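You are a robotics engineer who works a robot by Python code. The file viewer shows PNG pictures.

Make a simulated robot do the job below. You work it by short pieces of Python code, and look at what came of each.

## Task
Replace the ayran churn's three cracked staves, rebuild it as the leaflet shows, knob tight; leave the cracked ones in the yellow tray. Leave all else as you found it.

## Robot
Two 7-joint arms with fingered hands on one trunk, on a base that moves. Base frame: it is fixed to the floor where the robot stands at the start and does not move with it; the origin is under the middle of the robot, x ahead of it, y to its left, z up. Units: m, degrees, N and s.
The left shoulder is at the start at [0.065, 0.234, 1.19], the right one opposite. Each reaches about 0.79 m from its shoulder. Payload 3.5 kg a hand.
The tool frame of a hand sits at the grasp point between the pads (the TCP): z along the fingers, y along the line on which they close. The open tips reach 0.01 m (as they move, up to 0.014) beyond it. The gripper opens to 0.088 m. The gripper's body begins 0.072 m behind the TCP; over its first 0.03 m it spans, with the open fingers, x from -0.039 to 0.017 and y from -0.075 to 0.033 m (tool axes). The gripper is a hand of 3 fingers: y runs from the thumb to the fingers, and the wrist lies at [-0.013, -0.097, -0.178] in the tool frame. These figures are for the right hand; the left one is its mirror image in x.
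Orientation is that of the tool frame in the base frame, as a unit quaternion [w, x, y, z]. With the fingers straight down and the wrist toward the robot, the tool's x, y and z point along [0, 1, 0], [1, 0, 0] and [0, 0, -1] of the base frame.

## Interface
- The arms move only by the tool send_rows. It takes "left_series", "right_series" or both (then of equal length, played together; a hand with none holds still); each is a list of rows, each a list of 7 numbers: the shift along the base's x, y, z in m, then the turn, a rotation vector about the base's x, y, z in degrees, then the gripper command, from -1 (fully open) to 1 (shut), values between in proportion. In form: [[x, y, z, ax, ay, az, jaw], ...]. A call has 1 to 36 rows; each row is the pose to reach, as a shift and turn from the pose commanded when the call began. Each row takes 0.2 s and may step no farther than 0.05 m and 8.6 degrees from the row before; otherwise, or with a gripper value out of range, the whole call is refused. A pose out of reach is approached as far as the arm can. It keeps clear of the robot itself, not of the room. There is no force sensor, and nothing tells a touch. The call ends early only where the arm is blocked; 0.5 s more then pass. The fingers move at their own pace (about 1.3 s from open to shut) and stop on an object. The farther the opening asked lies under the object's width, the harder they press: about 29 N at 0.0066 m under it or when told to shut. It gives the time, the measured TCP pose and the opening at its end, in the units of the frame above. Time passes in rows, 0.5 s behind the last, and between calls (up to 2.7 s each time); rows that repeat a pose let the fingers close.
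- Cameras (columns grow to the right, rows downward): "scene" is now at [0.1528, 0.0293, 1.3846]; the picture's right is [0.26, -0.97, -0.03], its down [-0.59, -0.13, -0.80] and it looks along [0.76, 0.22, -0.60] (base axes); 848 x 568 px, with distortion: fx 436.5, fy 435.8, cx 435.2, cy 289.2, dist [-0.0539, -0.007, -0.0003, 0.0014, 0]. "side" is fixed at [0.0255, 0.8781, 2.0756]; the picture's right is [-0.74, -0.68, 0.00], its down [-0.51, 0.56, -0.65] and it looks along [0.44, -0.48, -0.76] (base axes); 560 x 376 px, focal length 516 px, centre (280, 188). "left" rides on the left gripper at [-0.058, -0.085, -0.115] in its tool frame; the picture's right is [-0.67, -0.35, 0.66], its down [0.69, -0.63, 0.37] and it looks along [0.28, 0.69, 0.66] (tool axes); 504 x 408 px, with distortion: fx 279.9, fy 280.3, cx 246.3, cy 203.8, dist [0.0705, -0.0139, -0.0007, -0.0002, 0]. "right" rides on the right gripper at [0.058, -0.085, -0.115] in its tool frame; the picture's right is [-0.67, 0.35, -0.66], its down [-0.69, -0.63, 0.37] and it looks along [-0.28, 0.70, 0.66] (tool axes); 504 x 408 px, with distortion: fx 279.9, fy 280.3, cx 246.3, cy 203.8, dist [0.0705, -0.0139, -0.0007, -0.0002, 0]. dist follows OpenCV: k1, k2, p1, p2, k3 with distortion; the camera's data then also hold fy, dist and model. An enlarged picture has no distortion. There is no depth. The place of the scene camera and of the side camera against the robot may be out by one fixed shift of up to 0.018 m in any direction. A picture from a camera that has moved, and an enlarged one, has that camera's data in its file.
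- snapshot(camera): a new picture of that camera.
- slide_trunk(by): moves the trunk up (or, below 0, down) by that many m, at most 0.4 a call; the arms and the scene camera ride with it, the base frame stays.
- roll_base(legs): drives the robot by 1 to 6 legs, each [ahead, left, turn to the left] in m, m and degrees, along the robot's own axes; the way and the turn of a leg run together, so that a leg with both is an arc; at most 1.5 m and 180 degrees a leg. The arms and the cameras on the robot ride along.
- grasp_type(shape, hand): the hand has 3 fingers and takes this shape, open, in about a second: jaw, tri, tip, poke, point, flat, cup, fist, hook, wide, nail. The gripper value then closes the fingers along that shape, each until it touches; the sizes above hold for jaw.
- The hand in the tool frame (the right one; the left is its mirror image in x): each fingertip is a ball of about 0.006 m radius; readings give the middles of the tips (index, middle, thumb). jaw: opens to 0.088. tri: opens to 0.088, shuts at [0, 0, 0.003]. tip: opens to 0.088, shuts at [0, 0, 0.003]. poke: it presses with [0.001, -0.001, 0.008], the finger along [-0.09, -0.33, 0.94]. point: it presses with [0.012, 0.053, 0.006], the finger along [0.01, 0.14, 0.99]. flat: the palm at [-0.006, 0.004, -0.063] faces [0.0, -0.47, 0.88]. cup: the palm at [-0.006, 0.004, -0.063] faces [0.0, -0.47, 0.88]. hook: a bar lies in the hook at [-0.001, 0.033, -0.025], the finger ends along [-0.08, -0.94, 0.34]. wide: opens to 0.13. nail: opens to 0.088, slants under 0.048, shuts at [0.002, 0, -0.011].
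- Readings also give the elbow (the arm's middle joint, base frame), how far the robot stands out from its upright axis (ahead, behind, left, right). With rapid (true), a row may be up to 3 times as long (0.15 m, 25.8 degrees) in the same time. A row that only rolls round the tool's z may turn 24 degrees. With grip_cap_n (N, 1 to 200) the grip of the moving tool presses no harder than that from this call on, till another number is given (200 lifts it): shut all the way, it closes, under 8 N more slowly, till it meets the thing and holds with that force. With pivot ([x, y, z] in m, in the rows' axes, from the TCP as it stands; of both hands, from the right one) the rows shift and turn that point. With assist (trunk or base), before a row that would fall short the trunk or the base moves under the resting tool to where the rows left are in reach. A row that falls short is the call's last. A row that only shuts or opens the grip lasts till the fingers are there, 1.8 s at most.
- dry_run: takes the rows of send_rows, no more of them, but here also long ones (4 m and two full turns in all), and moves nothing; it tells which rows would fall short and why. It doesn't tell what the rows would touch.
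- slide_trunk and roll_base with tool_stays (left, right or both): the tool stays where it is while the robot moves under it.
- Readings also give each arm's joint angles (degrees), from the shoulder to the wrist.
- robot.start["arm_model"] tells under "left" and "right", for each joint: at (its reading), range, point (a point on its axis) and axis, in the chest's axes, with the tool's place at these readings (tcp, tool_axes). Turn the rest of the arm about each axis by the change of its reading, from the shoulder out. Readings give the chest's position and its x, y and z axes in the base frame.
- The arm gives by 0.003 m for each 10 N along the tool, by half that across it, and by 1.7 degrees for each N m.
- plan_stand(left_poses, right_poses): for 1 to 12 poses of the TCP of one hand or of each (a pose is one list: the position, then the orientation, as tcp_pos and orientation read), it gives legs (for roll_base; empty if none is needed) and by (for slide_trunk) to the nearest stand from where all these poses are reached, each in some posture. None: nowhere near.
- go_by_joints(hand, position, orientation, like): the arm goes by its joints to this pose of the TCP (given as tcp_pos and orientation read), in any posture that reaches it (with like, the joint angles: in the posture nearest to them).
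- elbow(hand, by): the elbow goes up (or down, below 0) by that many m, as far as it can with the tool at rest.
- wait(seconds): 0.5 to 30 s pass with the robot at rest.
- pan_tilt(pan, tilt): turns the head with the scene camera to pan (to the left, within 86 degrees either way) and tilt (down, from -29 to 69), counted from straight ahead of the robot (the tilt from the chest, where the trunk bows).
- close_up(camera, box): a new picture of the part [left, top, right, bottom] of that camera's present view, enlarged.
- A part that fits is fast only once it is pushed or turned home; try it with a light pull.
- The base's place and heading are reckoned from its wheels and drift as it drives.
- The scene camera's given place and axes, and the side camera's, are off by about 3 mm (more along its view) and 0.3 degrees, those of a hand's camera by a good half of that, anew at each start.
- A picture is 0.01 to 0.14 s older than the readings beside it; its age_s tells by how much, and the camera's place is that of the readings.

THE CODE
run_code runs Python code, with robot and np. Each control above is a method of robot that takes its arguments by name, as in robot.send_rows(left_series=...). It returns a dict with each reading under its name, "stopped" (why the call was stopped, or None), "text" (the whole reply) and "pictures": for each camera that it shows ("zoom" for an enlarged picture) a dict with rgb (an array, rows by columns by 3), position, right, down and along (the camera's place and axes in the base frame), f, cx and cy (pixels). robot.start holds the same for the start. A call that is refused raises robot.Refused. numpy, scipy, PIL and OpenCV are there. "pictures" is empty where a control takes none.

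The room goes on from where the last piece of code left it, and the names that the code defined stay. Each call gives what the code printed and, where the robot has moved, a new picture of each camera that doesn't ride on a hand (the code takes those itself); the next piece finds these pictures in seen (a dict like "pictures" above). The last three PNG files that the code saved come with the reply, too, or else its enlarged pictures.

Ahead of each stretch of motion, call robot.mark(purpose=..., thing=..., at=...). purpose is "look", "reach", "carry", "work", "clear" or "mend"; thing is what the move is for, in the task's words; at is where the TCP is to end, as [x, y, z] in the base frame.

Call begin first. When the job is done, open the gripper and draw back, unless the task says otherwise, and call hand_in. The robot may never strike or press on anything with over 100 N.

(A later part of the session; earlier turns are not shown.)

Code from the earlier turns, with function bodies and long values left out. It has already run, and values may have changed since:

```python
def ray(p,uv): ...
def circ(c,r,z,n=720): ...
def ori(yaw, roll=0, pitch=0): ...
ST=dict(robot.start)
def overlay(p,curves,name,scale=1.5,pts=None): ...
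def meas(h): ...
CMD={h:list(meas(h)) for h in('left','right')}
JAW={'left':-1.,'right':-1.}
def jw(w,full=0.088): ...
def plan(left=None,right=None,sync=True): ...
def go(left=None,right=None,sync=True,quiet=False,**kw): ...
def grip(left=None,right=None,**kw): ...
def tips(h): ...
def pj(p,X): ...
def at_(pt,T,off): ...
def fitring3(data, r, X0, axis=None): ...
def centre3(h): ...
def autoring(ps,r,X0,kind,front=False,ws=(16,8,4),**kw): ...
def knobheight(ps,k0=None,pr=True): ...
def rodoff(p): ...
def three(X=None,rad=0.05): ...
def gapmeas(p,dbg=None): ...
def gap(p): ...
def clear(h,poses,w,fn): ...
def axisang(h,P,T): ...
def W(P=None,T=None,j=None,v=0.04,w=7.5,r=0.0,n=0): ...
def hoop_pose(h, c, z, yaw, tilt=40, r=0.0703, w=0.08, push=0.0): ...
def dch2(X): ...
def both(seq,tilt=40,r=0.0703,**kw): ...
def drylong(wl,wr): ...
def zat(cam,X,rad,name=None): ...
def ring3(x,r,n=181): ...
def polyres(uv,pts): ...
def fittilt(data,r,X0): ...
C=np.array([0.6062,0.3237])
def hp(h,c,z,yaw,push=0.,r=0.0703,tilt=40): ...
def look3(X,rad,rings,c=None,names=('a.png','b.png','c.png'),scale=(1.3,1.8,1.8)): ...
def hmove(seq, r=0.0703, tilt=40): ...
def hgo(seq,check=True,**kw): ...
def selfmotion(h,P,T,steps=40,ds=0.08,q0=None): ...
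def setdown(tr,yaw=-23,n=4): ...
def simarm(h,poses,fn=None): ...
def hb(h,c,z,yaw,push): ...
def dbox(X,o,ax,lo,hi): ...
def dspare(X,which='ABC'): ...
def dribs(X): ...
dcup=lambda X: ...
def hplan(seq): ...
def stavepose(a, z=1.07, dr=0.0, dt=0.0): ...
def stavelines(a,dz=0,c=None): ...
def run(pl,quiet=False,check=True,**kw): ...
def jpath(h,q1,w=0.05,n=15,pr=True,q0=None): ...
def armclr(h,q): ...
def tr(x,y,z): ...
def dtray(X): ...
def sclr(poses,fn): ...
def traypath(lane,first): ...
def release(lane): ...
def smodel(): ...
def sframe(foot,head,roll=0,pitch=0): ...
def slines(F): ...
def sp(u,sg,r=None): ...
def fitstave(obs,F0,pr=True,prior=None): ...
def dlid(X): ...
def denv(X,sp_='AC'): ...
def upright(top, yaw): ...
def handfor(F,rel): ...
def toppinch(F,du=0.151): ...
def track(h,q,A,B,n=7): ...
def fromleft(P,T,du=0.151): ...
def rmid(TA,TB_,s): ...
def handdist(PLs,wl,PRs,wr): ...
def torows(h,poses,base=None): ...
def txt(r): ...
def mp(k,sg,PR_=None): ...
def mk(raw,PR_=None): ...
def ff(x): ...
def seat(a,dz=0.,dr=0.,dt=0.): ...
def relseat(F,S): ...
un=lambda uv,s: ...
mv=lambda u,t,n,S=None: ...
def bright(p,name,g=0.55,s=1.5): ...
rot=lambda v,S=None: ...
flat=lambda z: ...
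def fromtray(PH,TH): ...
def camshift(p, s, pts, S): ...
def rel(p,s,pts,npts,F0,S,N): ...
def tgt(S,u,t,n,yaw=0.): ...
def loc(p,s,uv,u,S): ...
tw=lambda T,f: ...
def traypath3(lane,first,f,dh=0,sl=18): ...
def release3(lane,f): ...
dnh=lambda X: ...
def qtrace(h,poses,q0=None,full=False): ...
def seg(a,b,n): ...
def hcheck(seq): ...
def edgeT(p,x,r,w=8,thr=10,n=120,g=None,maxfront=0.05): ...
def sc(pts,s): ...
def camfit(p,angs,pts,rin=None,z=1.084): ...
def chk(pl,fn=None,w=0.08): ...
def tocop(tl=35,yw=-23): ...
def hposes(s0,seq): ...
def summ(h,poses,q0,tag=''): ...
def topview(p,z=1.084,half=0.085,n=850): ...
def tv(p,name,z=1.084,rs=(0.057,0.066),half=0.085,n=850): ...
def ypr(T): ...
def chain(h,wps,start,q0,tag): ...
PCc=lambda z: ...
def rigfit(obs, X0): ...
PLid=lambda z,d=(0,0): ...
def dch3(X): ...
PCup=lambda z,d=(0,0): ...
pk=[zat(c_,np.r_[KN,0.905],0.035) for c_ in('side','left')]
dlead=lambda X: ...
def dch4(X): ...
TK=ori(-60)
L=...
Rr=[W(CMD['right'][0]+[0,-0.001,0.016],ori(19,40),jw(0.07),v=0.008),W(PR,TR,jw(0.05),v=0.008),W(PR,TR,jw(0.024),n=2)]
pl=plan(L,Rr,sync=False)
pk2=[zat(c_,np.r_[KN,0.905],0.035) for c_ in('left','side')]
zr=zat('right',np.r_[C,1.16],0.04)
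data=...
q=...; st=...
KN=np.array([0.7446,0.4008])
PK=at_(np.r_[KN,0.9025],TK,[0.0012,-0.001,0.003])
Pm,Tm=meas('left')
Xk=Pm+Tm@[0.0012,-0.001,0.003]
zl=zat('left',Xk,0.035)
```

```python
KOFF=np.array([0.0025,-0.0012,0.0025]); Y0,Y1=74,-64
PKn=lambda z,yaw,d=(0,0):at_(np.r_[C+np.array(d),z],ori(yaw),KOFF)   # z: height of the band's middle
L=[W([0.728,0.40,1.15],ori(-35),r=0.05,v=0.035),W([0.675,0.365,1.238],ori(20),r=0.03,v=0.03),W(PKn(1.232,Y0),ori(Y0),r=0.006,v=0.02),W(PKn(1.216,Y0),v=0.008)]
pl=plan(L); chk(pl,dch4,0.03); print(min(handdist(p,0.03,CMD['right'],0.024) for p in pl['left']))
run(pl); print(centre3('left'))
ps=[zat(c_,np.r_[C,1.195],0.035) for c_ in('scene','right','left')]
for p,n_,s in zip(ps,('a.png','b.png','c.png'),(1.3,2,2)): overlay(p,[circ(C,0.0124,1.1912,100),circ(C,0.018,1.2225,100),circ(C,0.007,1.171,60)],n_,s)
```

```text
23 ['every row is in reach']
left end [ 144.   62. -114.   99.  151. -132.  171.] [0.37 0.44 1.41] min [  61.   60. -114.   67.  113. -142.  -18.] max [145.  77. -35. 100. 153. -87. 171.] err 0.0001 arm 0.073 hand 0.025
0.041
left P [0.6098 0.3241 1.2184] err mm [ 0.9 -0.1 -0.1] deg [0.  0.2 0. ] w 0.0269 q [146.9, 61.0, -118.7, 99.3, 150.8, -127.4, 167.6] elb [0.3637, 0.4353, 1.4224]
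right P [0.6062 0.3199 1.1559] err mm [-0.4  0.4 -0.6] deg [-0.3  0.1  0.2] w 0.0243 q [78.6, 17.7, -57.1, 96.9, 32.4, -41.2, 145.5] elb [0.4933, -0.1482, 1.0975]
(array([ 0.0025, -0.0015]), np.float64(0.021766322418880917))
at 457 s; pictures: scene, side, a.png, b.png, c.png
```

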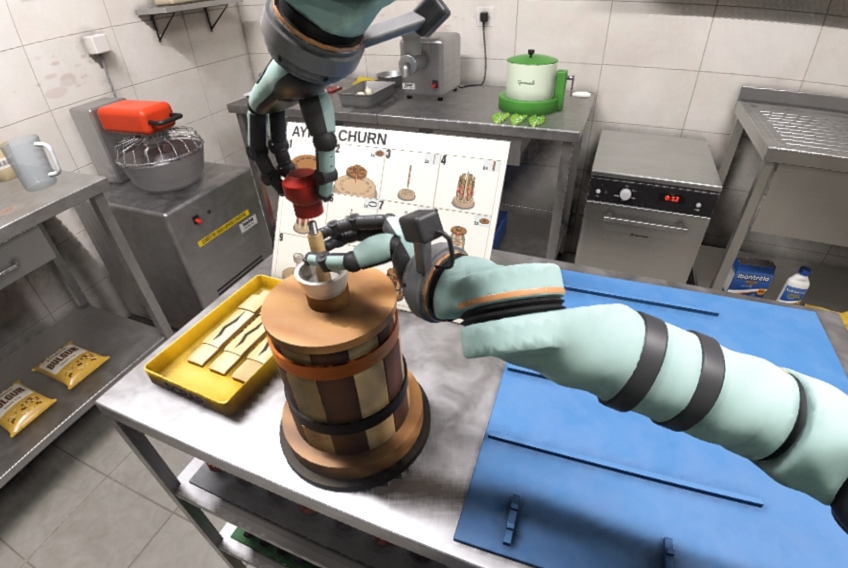

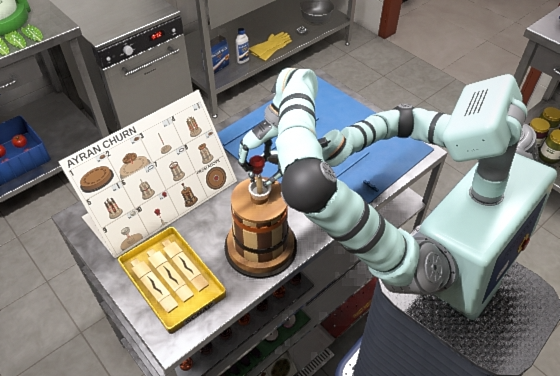

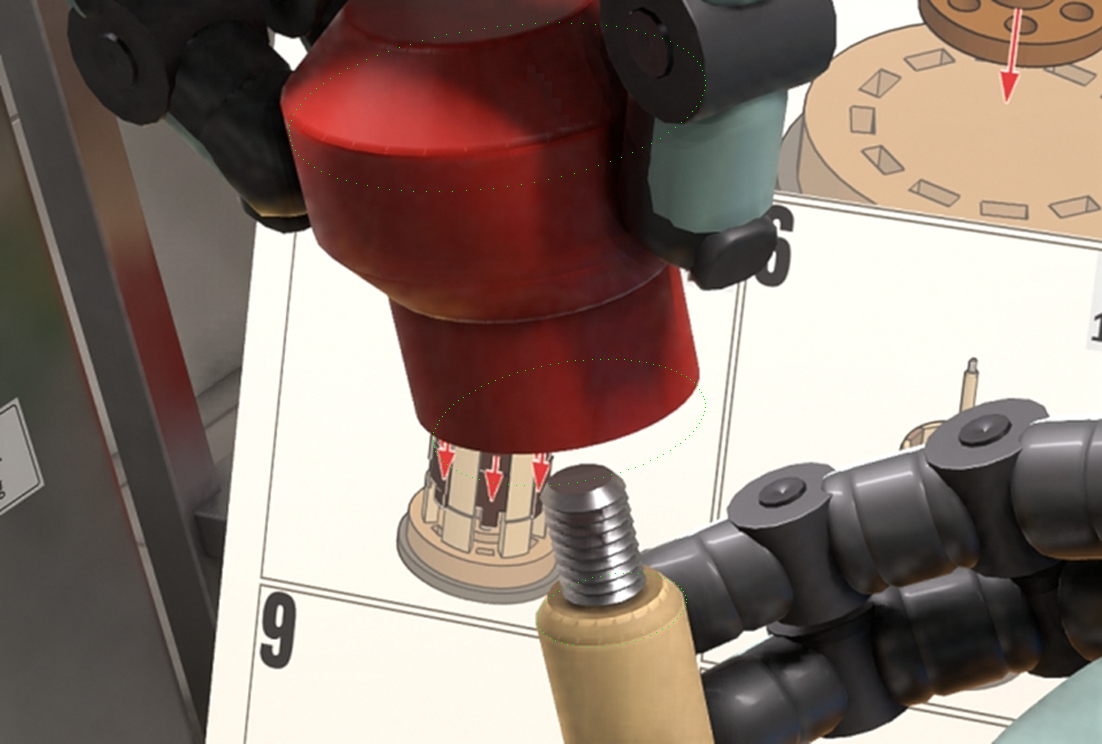

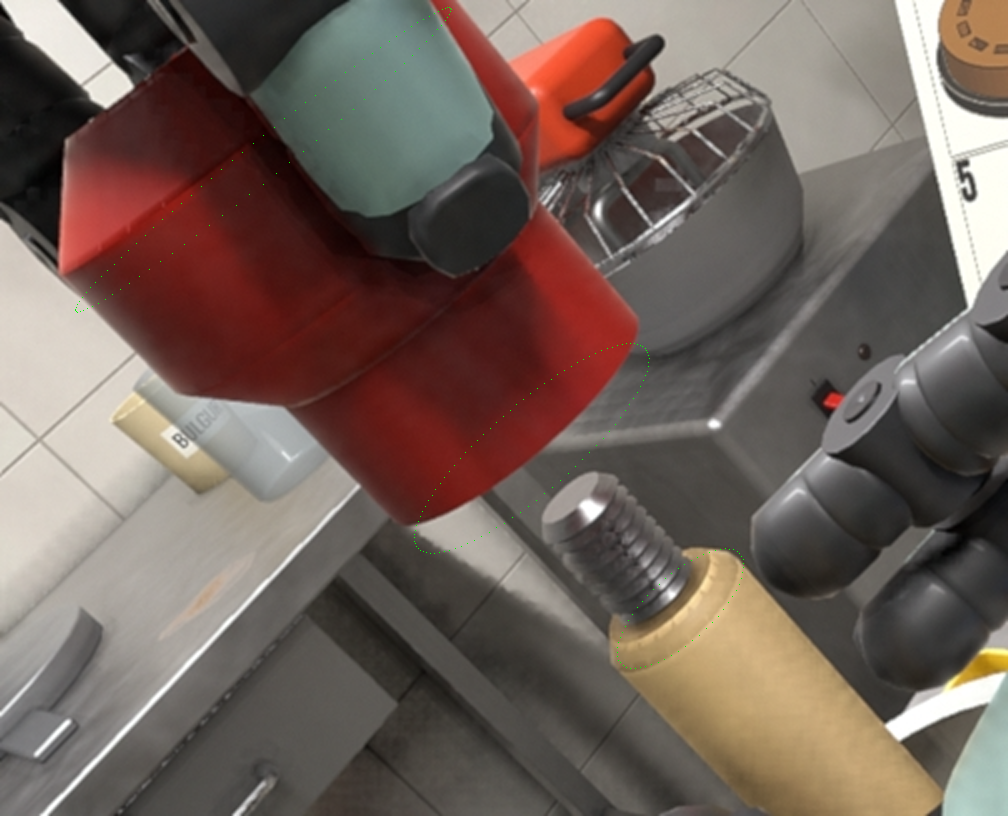

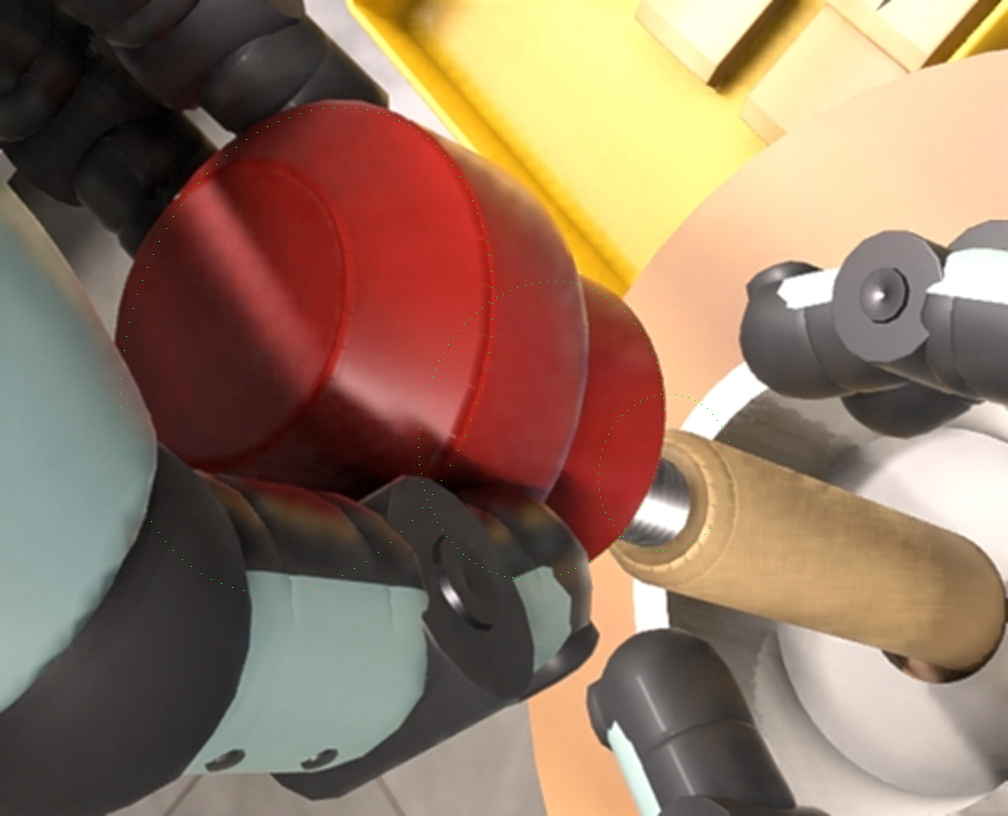

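```python
robot.mark(purpose='work',thing='red knob',at=[float(C[0]),float(C[1]),1.2])
P=CMD['right'][0]+[0.0008,0.0007,0]
run({'right':[(P,CMD['right'][1],JAW['right']),(P,CMD['right'][1],1)]},grip_cap_n=11); print(ST['right_fingertips'])
ps=[zat(c_,np.r_[C,1.19],0.03) for c_ in('scene','right','left')]
for p,n_,s in zip(ps,('a.png','b.png','c.png'),(1.3,2,2)): overlay(p,[circ(C,0.0124,1.194,100),circ(C,0.007,1.171,60),circ(C,0.003,1.184,40)],n_,s)
print(autoring(ps[:2],0.0124,np.r_[C,1.194],'red',True))
```

```text
left P [0.6099 0.3239 1.2185] err mm [ 1.  -0.3  0. ] deg [0.  0.2 0. ] w 0.0269 q [146.8, 61.0, -118.6, 99.3, 150.8, -127.4, 167.5] elb [0.3637, 0.4353, 1.4224]
right P [0.6079 0.3178 1.1558] err mm [ 0.5 -2.4 -0.7] deg [-0.3  0.1  0.2] w 0.0083 q [78.6, 17.6, -57.1, 96.5, 32.4, -40.9, 145.4] elb [0.4976, -0.146, 1.1014]
[[0.0053, 0.0077, 0.0029], [-0.0097, 0.009, 0.0032], [-0.0006, -0.0127, 0.0015]]
(array([0.6064, 0.3236, 1.1947]), [35, 39], 0.11)
at 459 s; pictures: scene, side, a.png, b.png, c.png
```

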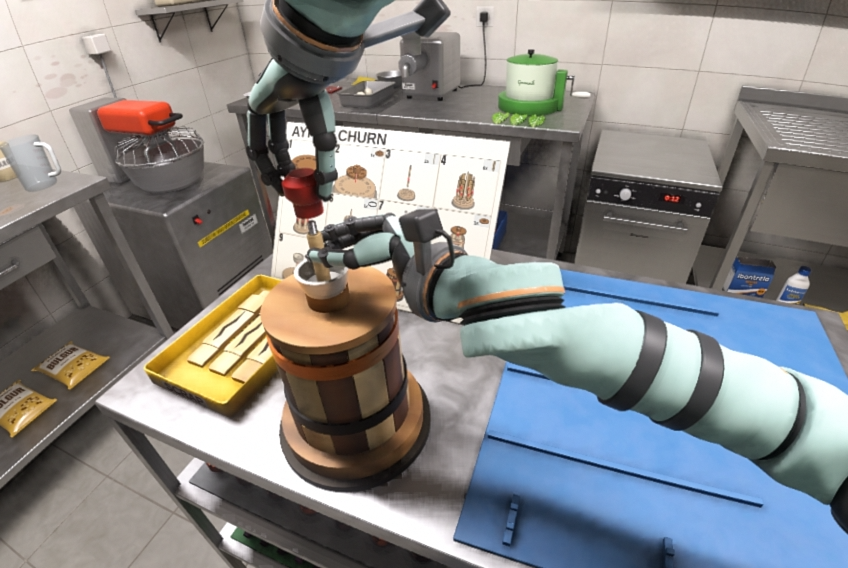

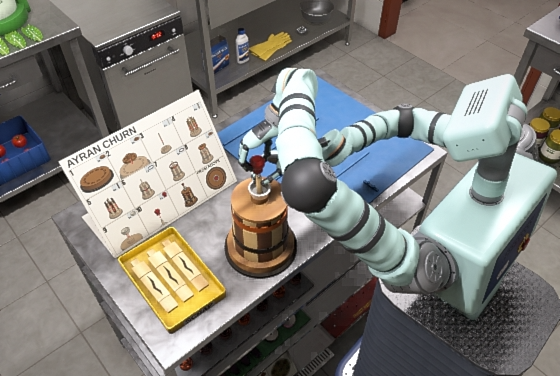

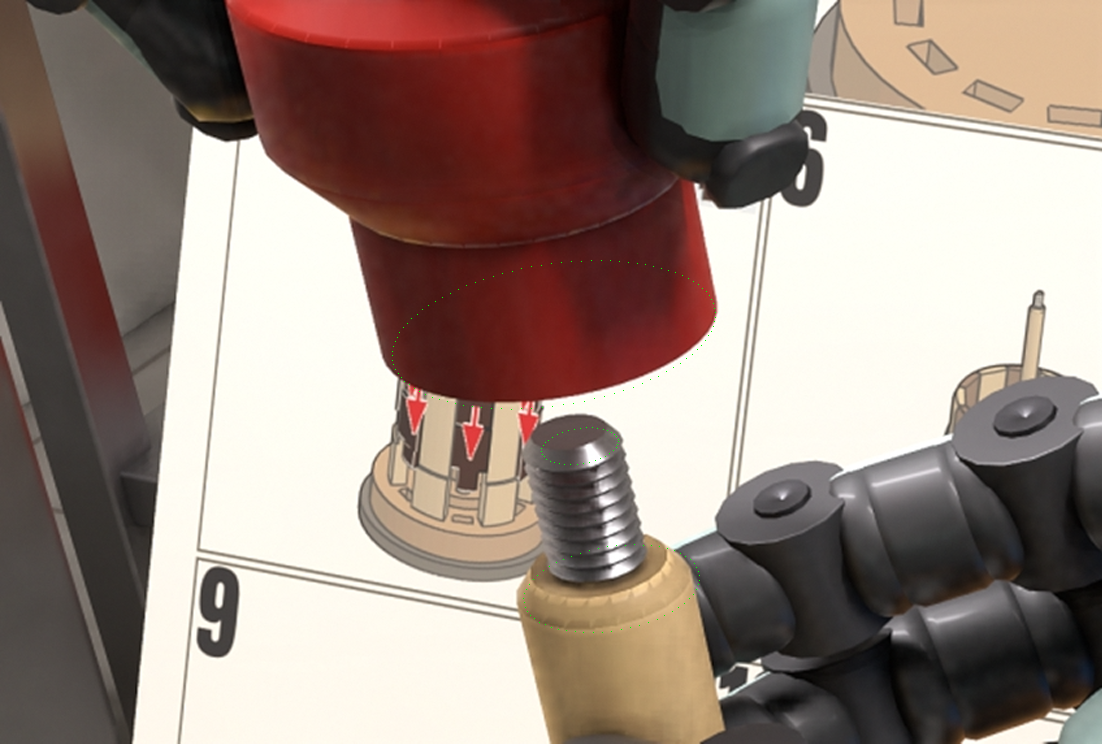

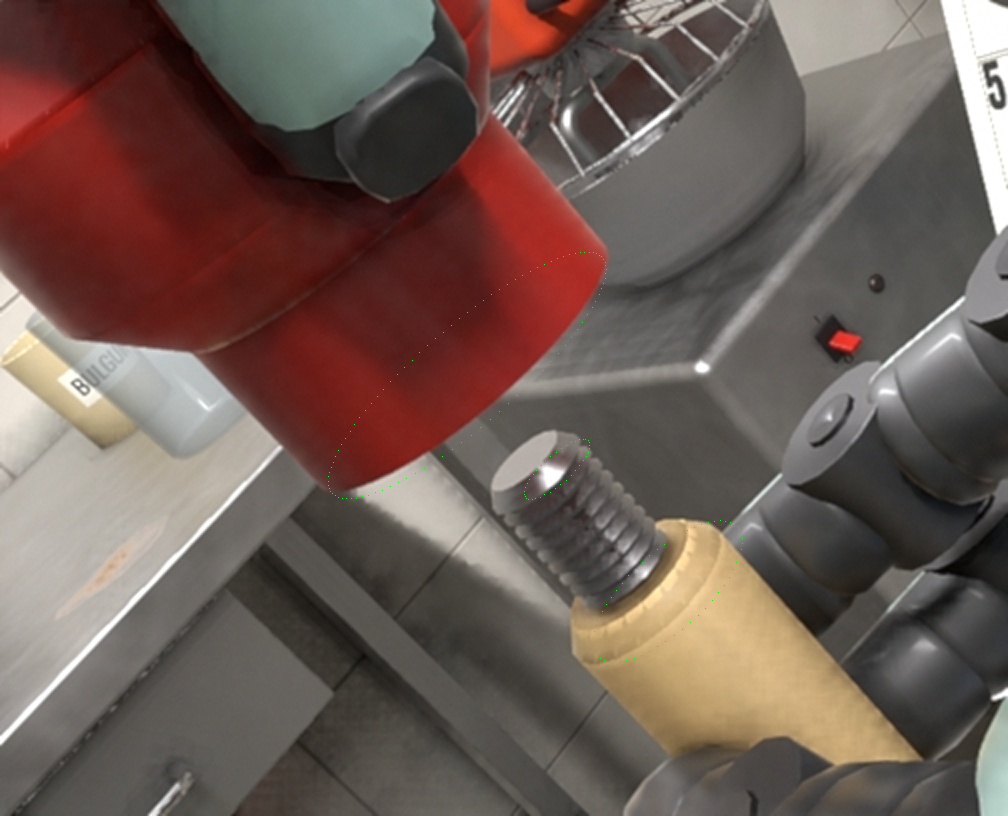

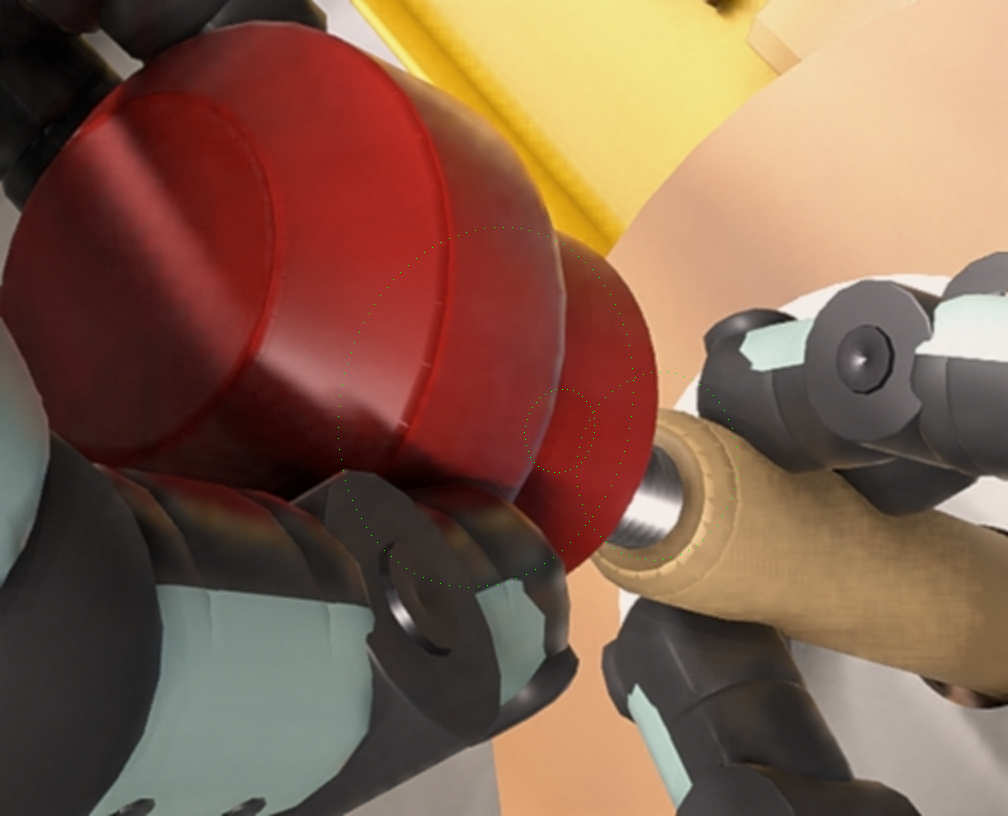

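```python
pr=[zat(c_,np.r_[C,1.16],0.03) for c_ in('scene','right','side')]
for p,n_,s in zip(pr,('a.png','b.png','c.png'),(1.3,2,1.8)): overlay(p,[circ(C,0.007,1.171,60),circ(C,0.007,1.156,60)],n_,s,tips('right'))
print(tips('right'),meas('right')[1].T@(np.r_[C,1.156]-meas('right')[0]))
```

```text
[[0.615  0.3225 1.1606]
 [0.6165 0.3208 1.1457]
 [0.5951 0.3174 1.155 ]] [ 0.0011 -0.0008  0.006 ]
at 459 s; pictures: a.png, b.png, c.png
```

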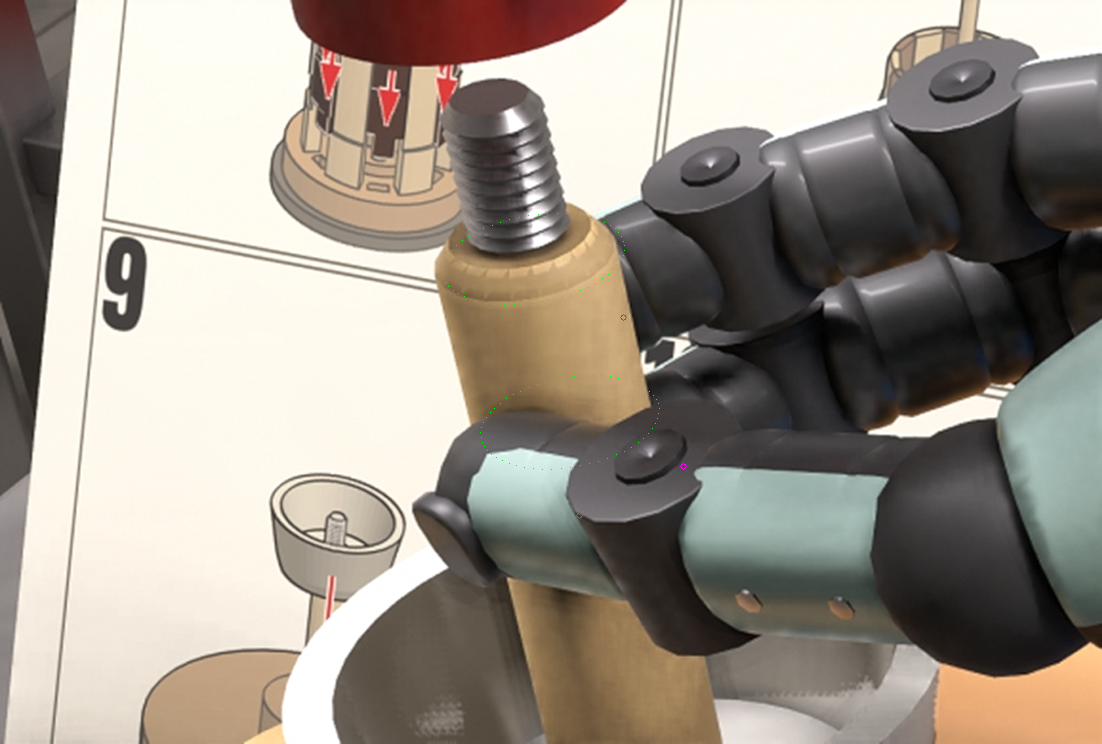

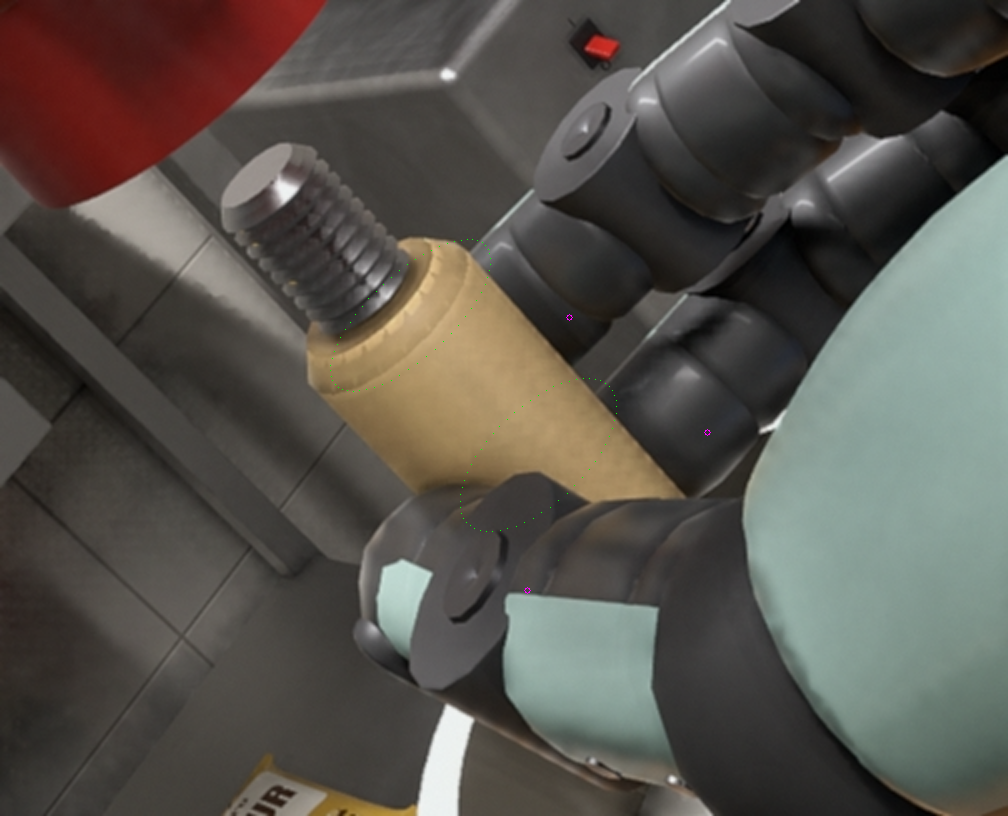

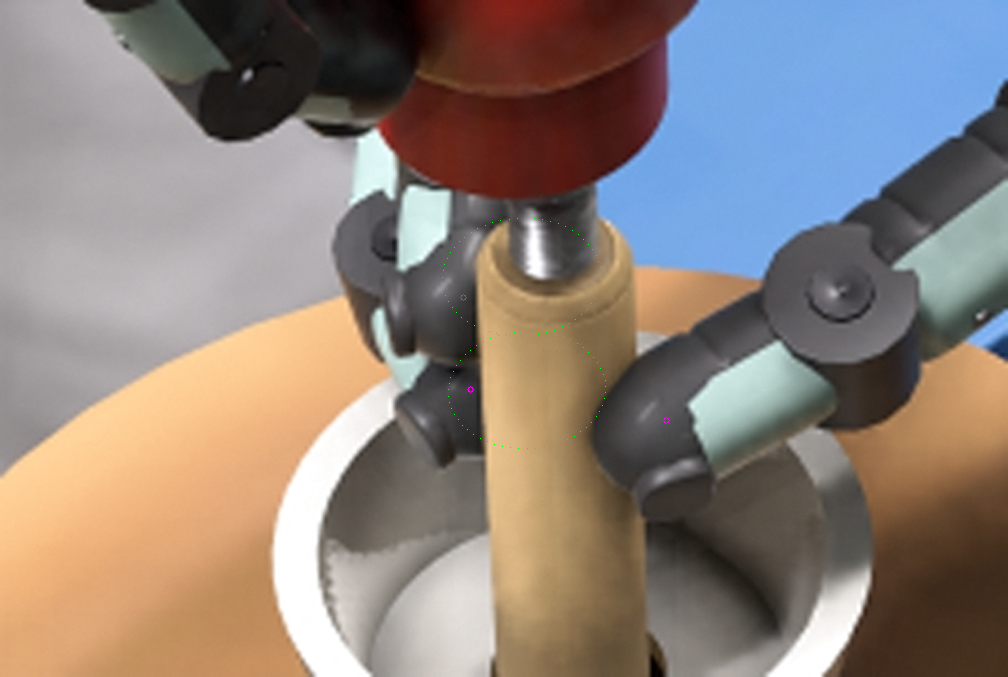

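```python
def lat(p,uv):
    # horizontal offset from the axis C, across the line of sight
    o,d=ray(p,uv); h=d[:2]/np.linalg.norm(d[:2]); rt=np.array([h[1],-h[0]]); return rt,float(rt@(o[:2]-C))*1000
A=[];b=[]
kl=fitring3([(ps[2],sc([(657,400),(650,340),(630,295),(600,257),(645,480),(615,530)],2))],0.0124,np.r_[C,1.191])[0]; print(kl)
kb=fitring3([(ps[2],sc([(270,22),(350,47),(420,130),(450,240),(435,350),(400,440),(150,60),(50,170),(5,280)],2))],0.018,np.r_[C,1.222])[0]; print(kb)
for p,k,s_,sca in((ps[0],(551.5,332.5),(574,433),1.3),(ps[1],(465.5,371.5),(535,459),2),(pr[2],(526,100),(555,272),1.8),(ps[2],(pj(ps[2],kb-[0,0,0.0313])[0]+.5)*2-.5,(663,505),2)):
    rt,a=lat(p,sc([k],sca)[0]); _,c_=lat(p,sc([s_],sca)[0]); A.append(rt); b.append(a-c_); print(rt.round(2),round(a,2),round(c_,2),round(a-c_,2))
d=np.linalg.lstsq(np.array(A),np.array(b),rcond=None)[0]; print('knob - stud mm',d,np.array(A)@d-b)
```

```text
[0.608  0.3183 1.1996]
[0.6067 0.3224 1.2247]
[ 0.55 -0.83] -0.21 -0.21 0.0
[ 0.88 -0.48] -0.12 -0.67 0.55
[-0.69 -0.72] 1.14 2.99 -1.85
[0.94 0.35] 0.04 -2.67 2.71
knob - stud mm [1.8012 1.342 ] [-0.1291  0.3779 -0.3691 -0.5503]
at 459 s; pictures: none, as the robot has not moved
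```

```python
go(left=[W(CMD['left'][0]+[-0.0016,-0.0013,-0.0075],v=0.003)])
ps=[zat(c_,np.r_[C,1.186],0.025) for c_ in('scene','right','side')]
for p,n_,s in zip(ps,('a.png','b.png','c.png'),(1.3,2,1.8)): overlay(p,[circ(C,0.0124,1.187,100),circ(C,0.007,1.171,60)],n_,s)
print(autoring(ps[:2],0.0124,np.r_[C,1.187],'red',True))
```

```text
left P [0.6075 0.3241 1.2112] err mm [0.2 1.2 0.2] deg [0.  0.2 0. ] w 0.0269 q [148.5, 60.2, -121.9, 100.5, 149.4, -123.2, 165.6] elb [0.3621, 0.4328, 1.429]
right P [0.6078 0.318  1.1558] err mm [ 0.4 -2.2 -0.7] deg [-0.3  0.1  0.2] w 0.0083 q [78.7, 17.6, -57.1, 96.6, 32.5, -40.9, 145.4] elb [0.4976, -0.146, 1.1014]
(array([0.6051, 0.3233, 1.1866]), [38, 40], 0.07)
at 460 s; pictures: scene, side, a.png, b.png, c.png
```

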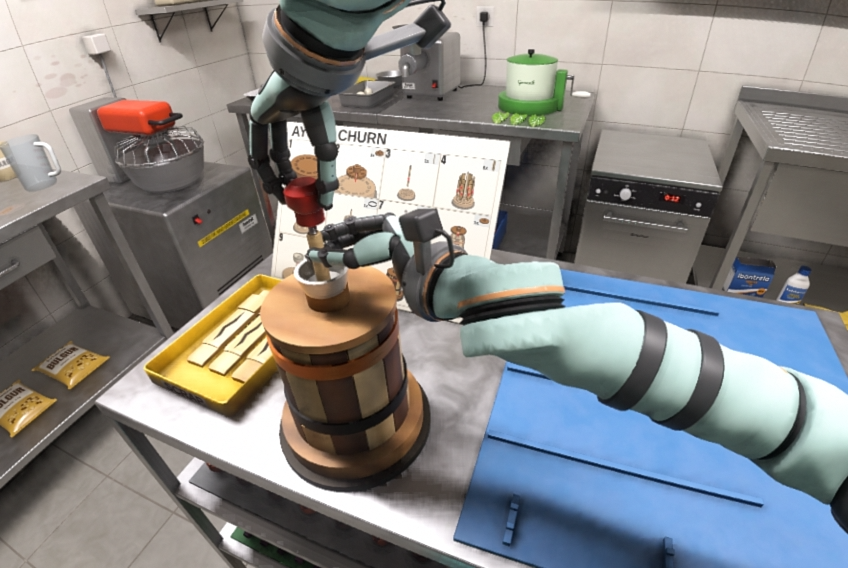

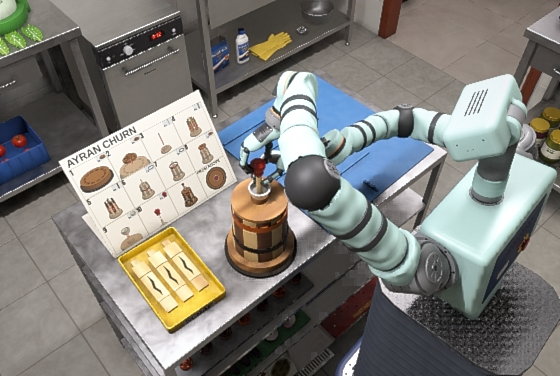

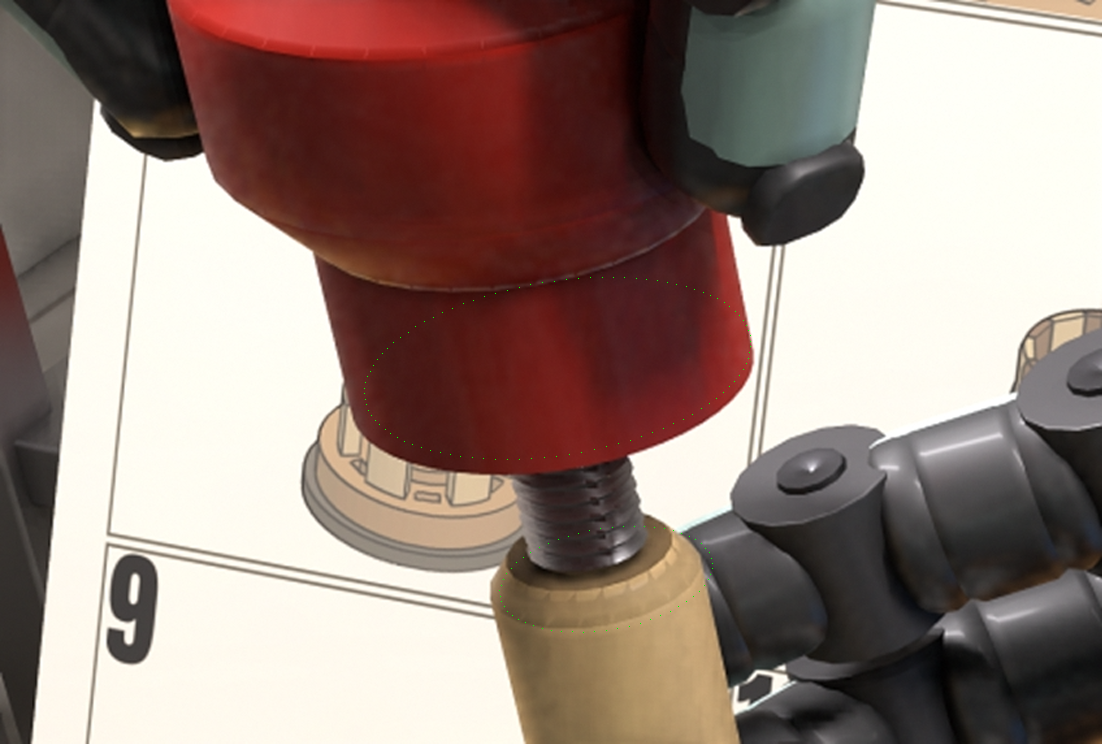

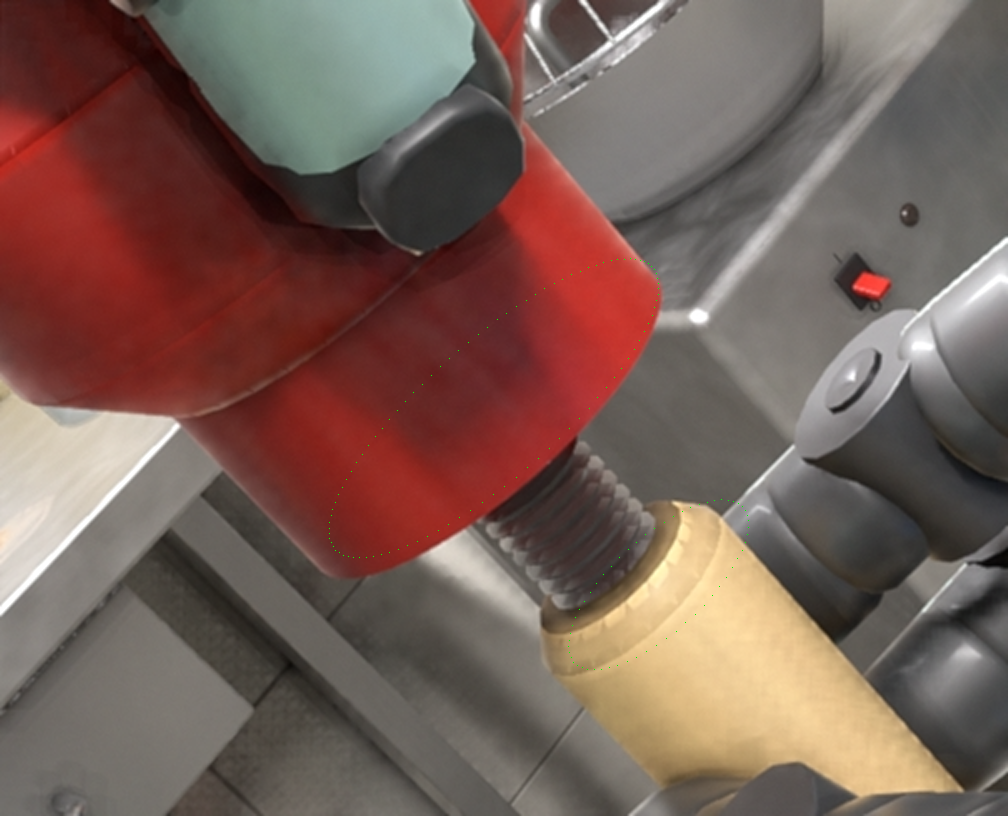

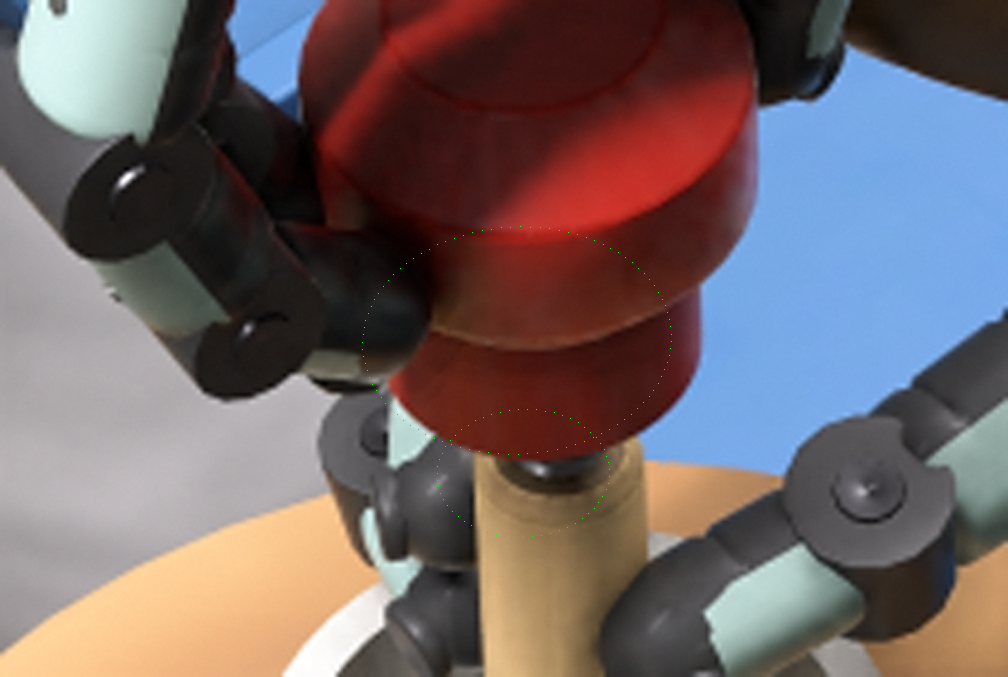

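```python
go(left=[W(CMD['left'][0]+[-0.0006,-0.0003,-0.008],v=0.002)])
ps=[zat(c_,np.r_[C,1.182],0.025) for c_ in('scene','right','side')]
for p,n_,s in zip(ps,('a.png','b.png','c.png'),(1.3,2,1.8)): overlay(p,[circ(C,0.0124,1.179,100),circ(C,0.007,1.171,60)],n_,s)
print(autoring(ps[:2],0.0124,np.r_[C+[-.001,0],1.18],'red',True)); print(centre3('left'))
```

```text
left P [0.607  0.3239 1.2045] err mm [0.3 1.3 1.5] deg [0.  0.2 0. ] w 0.0267 q [147.9, 60.3, -121.9, 101.5, 148.5, -122.3, 165.9] elb [0.3612, 0.433, 1.4254]
right P [0.608  0.318  1.1559] err mm [ 0.6 -2.2 -0.6] deg [-0.3  0.1  0.2] w 0.0082 q [78.7, 17.6, -57.1, 96.5, 32.5, -40.9, 145.4] elb [0.4976, -0.146, 1.1014]
(array([0.6045, 0.3232, 1.1797]), [38, 40], 0.11)
(array([ 0.0025, -0.0015]), np.float64(0.021766322418880917))
at 461 s; pictures: scene, side, a.png, b.png, c.png
```

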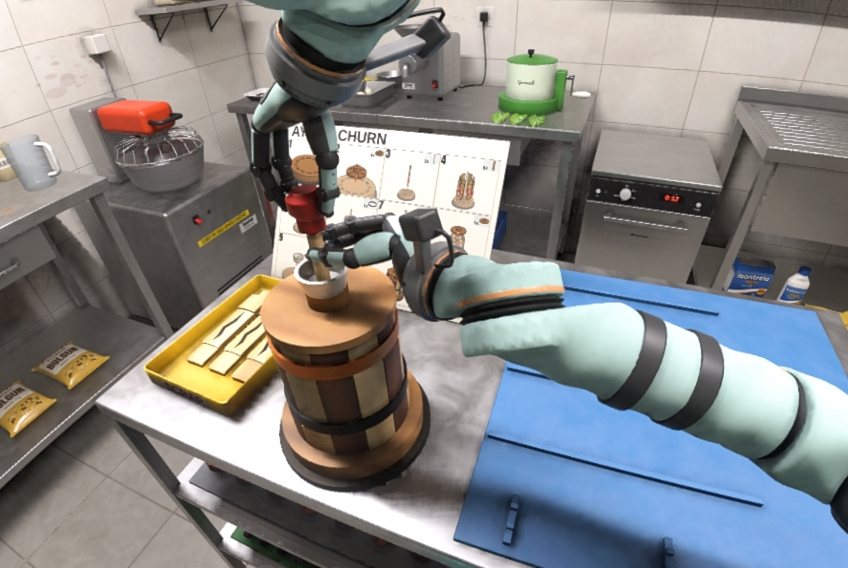

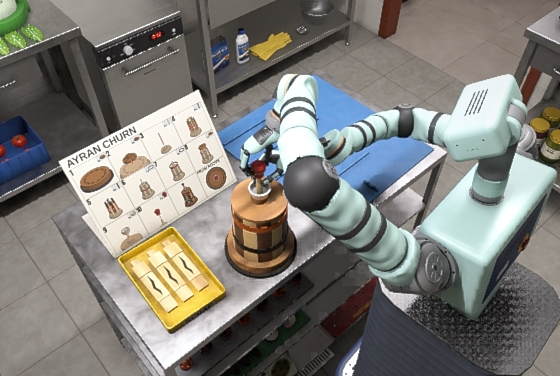

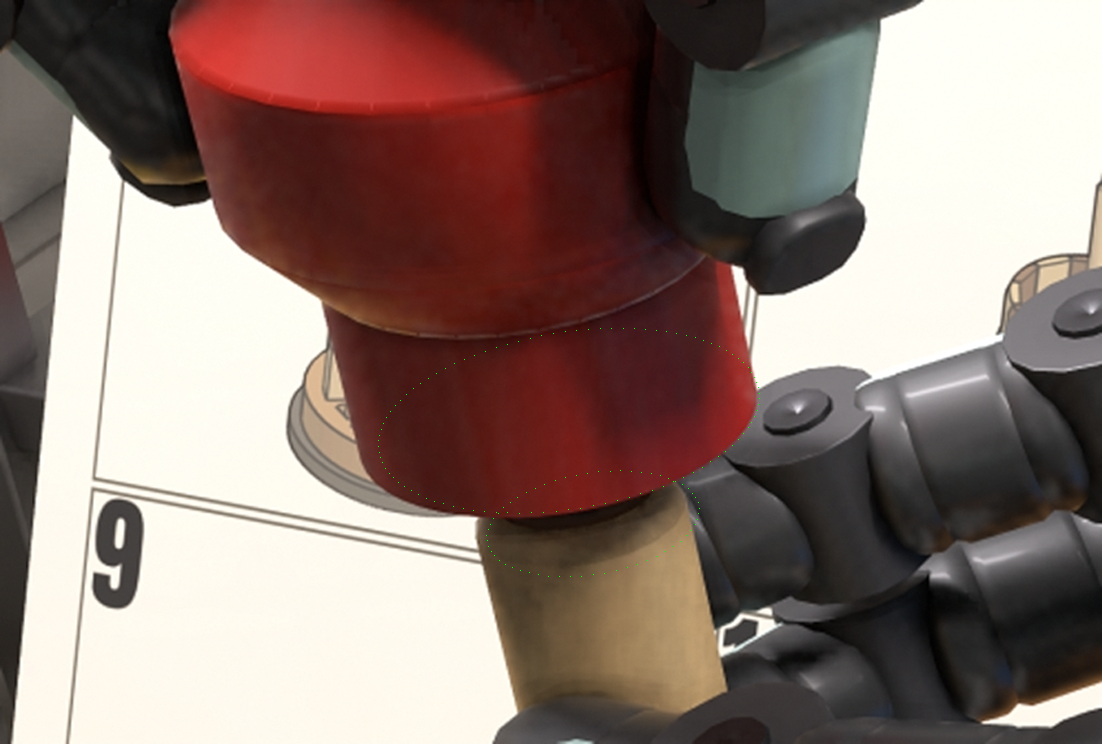

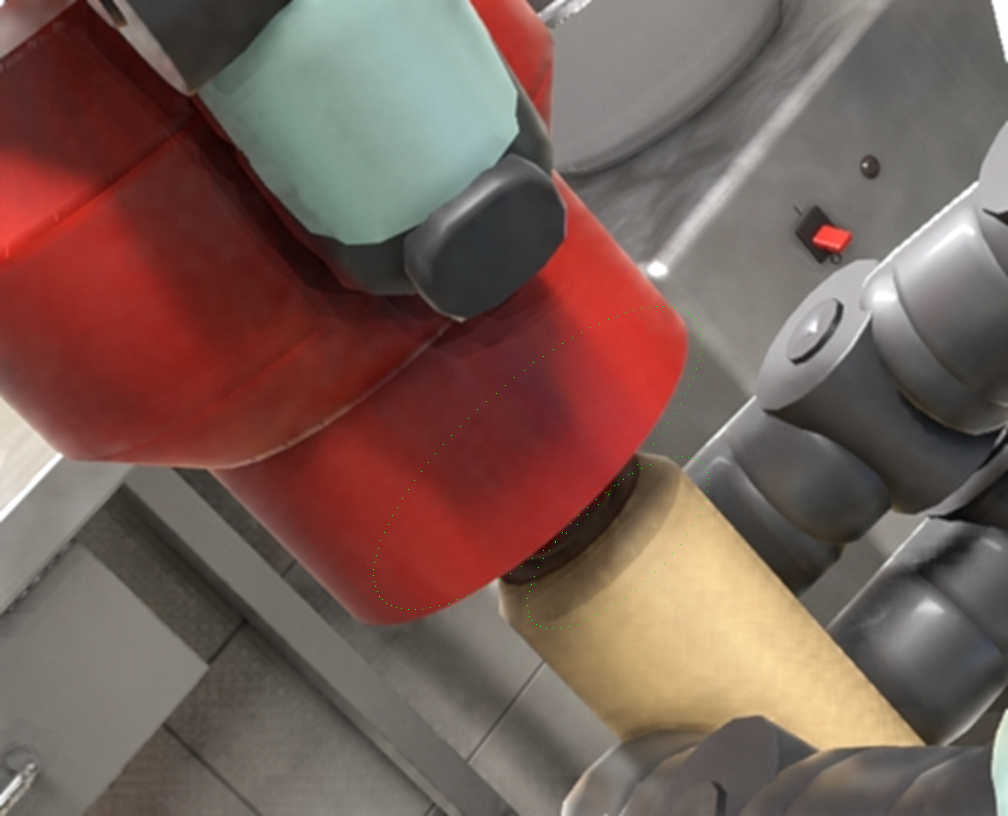

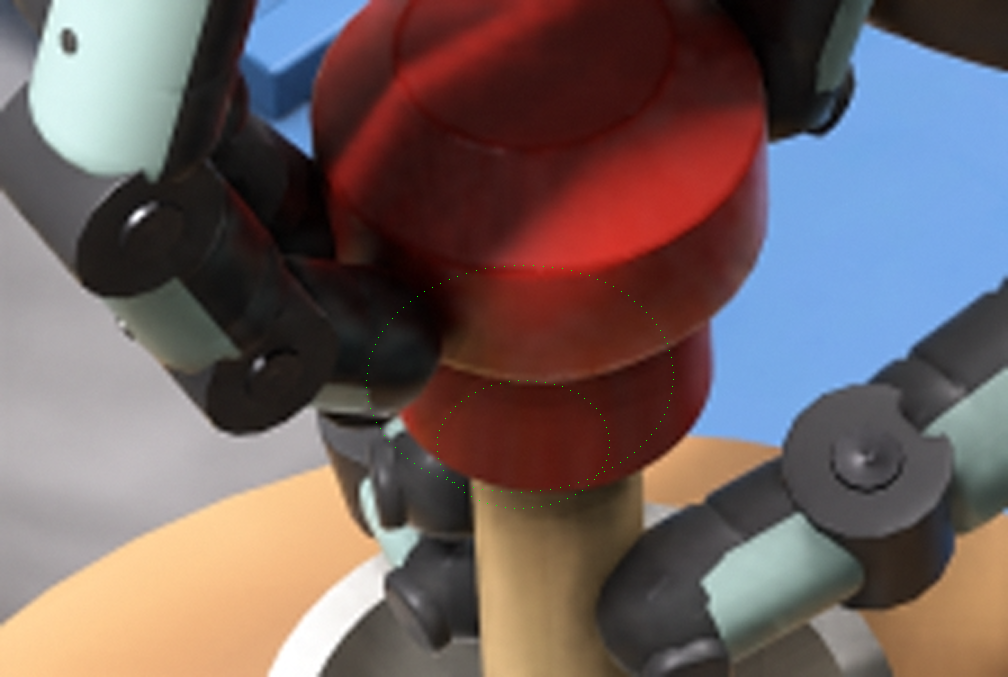

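```python
def turn(y0,y1,drop,step=8.4,k=0.8):
    n=int(np.ceil(abs(y1-y0)/step)); c=np.r_[centre3('left')[0]*k,0]; pv=CMD['left'][0]+CMD['left'][1]@c; out=[]
    for i in range(n):
        T=ori(y0+(y1-y0)*(i+1)/n); out.append((pv-T@c-[0,0,drop*(i+1)/n],T,1))
    run({'left':out}); print('end',centre3('left'),ST['right_fingertips'])
def klook(z=1.178,names=('a.png','b.png')):
    ps=[zat(c_,np.r_[C,1.18],0.025) for c_ in('scene','right')]
    a=autoring(ps,0.0124,np.r_[C+[-.001,0],z],'red',True)
    for p,n_,s in zip(ps,names,(1,1.5)): overlay(p,[circ(a[0][:2],0.0124,a[0][2],100)],n_,s)
    print('knob bottom',a); return ps,a[0]
kh0=knobheight(three()[:2],np.r_[C+[-.001,0],1.1797])
turn(Y0,Y1,0.0006)
ps,k=klook(1.179); knobheight(three()[:2],k)
```

```text
neck (array([0.6047, 0.3235, 1.1796]), [41, 40], 0.13) cup (array([0.6042, 0.323 , 1.1344]), [49, 33], 0.1) height mm 45.22
left P [0.6026 0.3194 1.2038] err mm [-0.7 -0.7  1.4] deg [ 0.1 -0.2  0.1] w 0.0267 q [107.0, 87.7, -74.1, 100.1, 152.8, -84.0, -1.3] elb [0.3376, 0.5655, 1.303]
right P [0.6078 0.318  1.1557] err mm [ 0.4 -2.2 -0.8] deg [-0.4  0.1  0. ] w 0.0083 q [78.6, 17.7, -57.1, 96.7, 32.4, -41.0, 145.4] elb [0.4931, -0.1482, 1.101]
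end (array([ 0.0024, -0.0013]), np.float64(0.021631014502701655)) [[0.0053, 0.0077, 0.0029], [-0.0089, 0.0093, 0.0029], [-0.0006, -0.0127, 0.0015]]
knob bottom (array([0.6037, 0.3229, 1.1793]), [37, 40], 0.1)
neck (array([0.6038, 0.3233, 1.1791]), [41, 40], 0.15) cup (array([0.6042, 0.3231, 1.1343]), [47, 32], 0.12) height mm 44.81
at 465 s; pictures: scene, side, a.png, b.png
```

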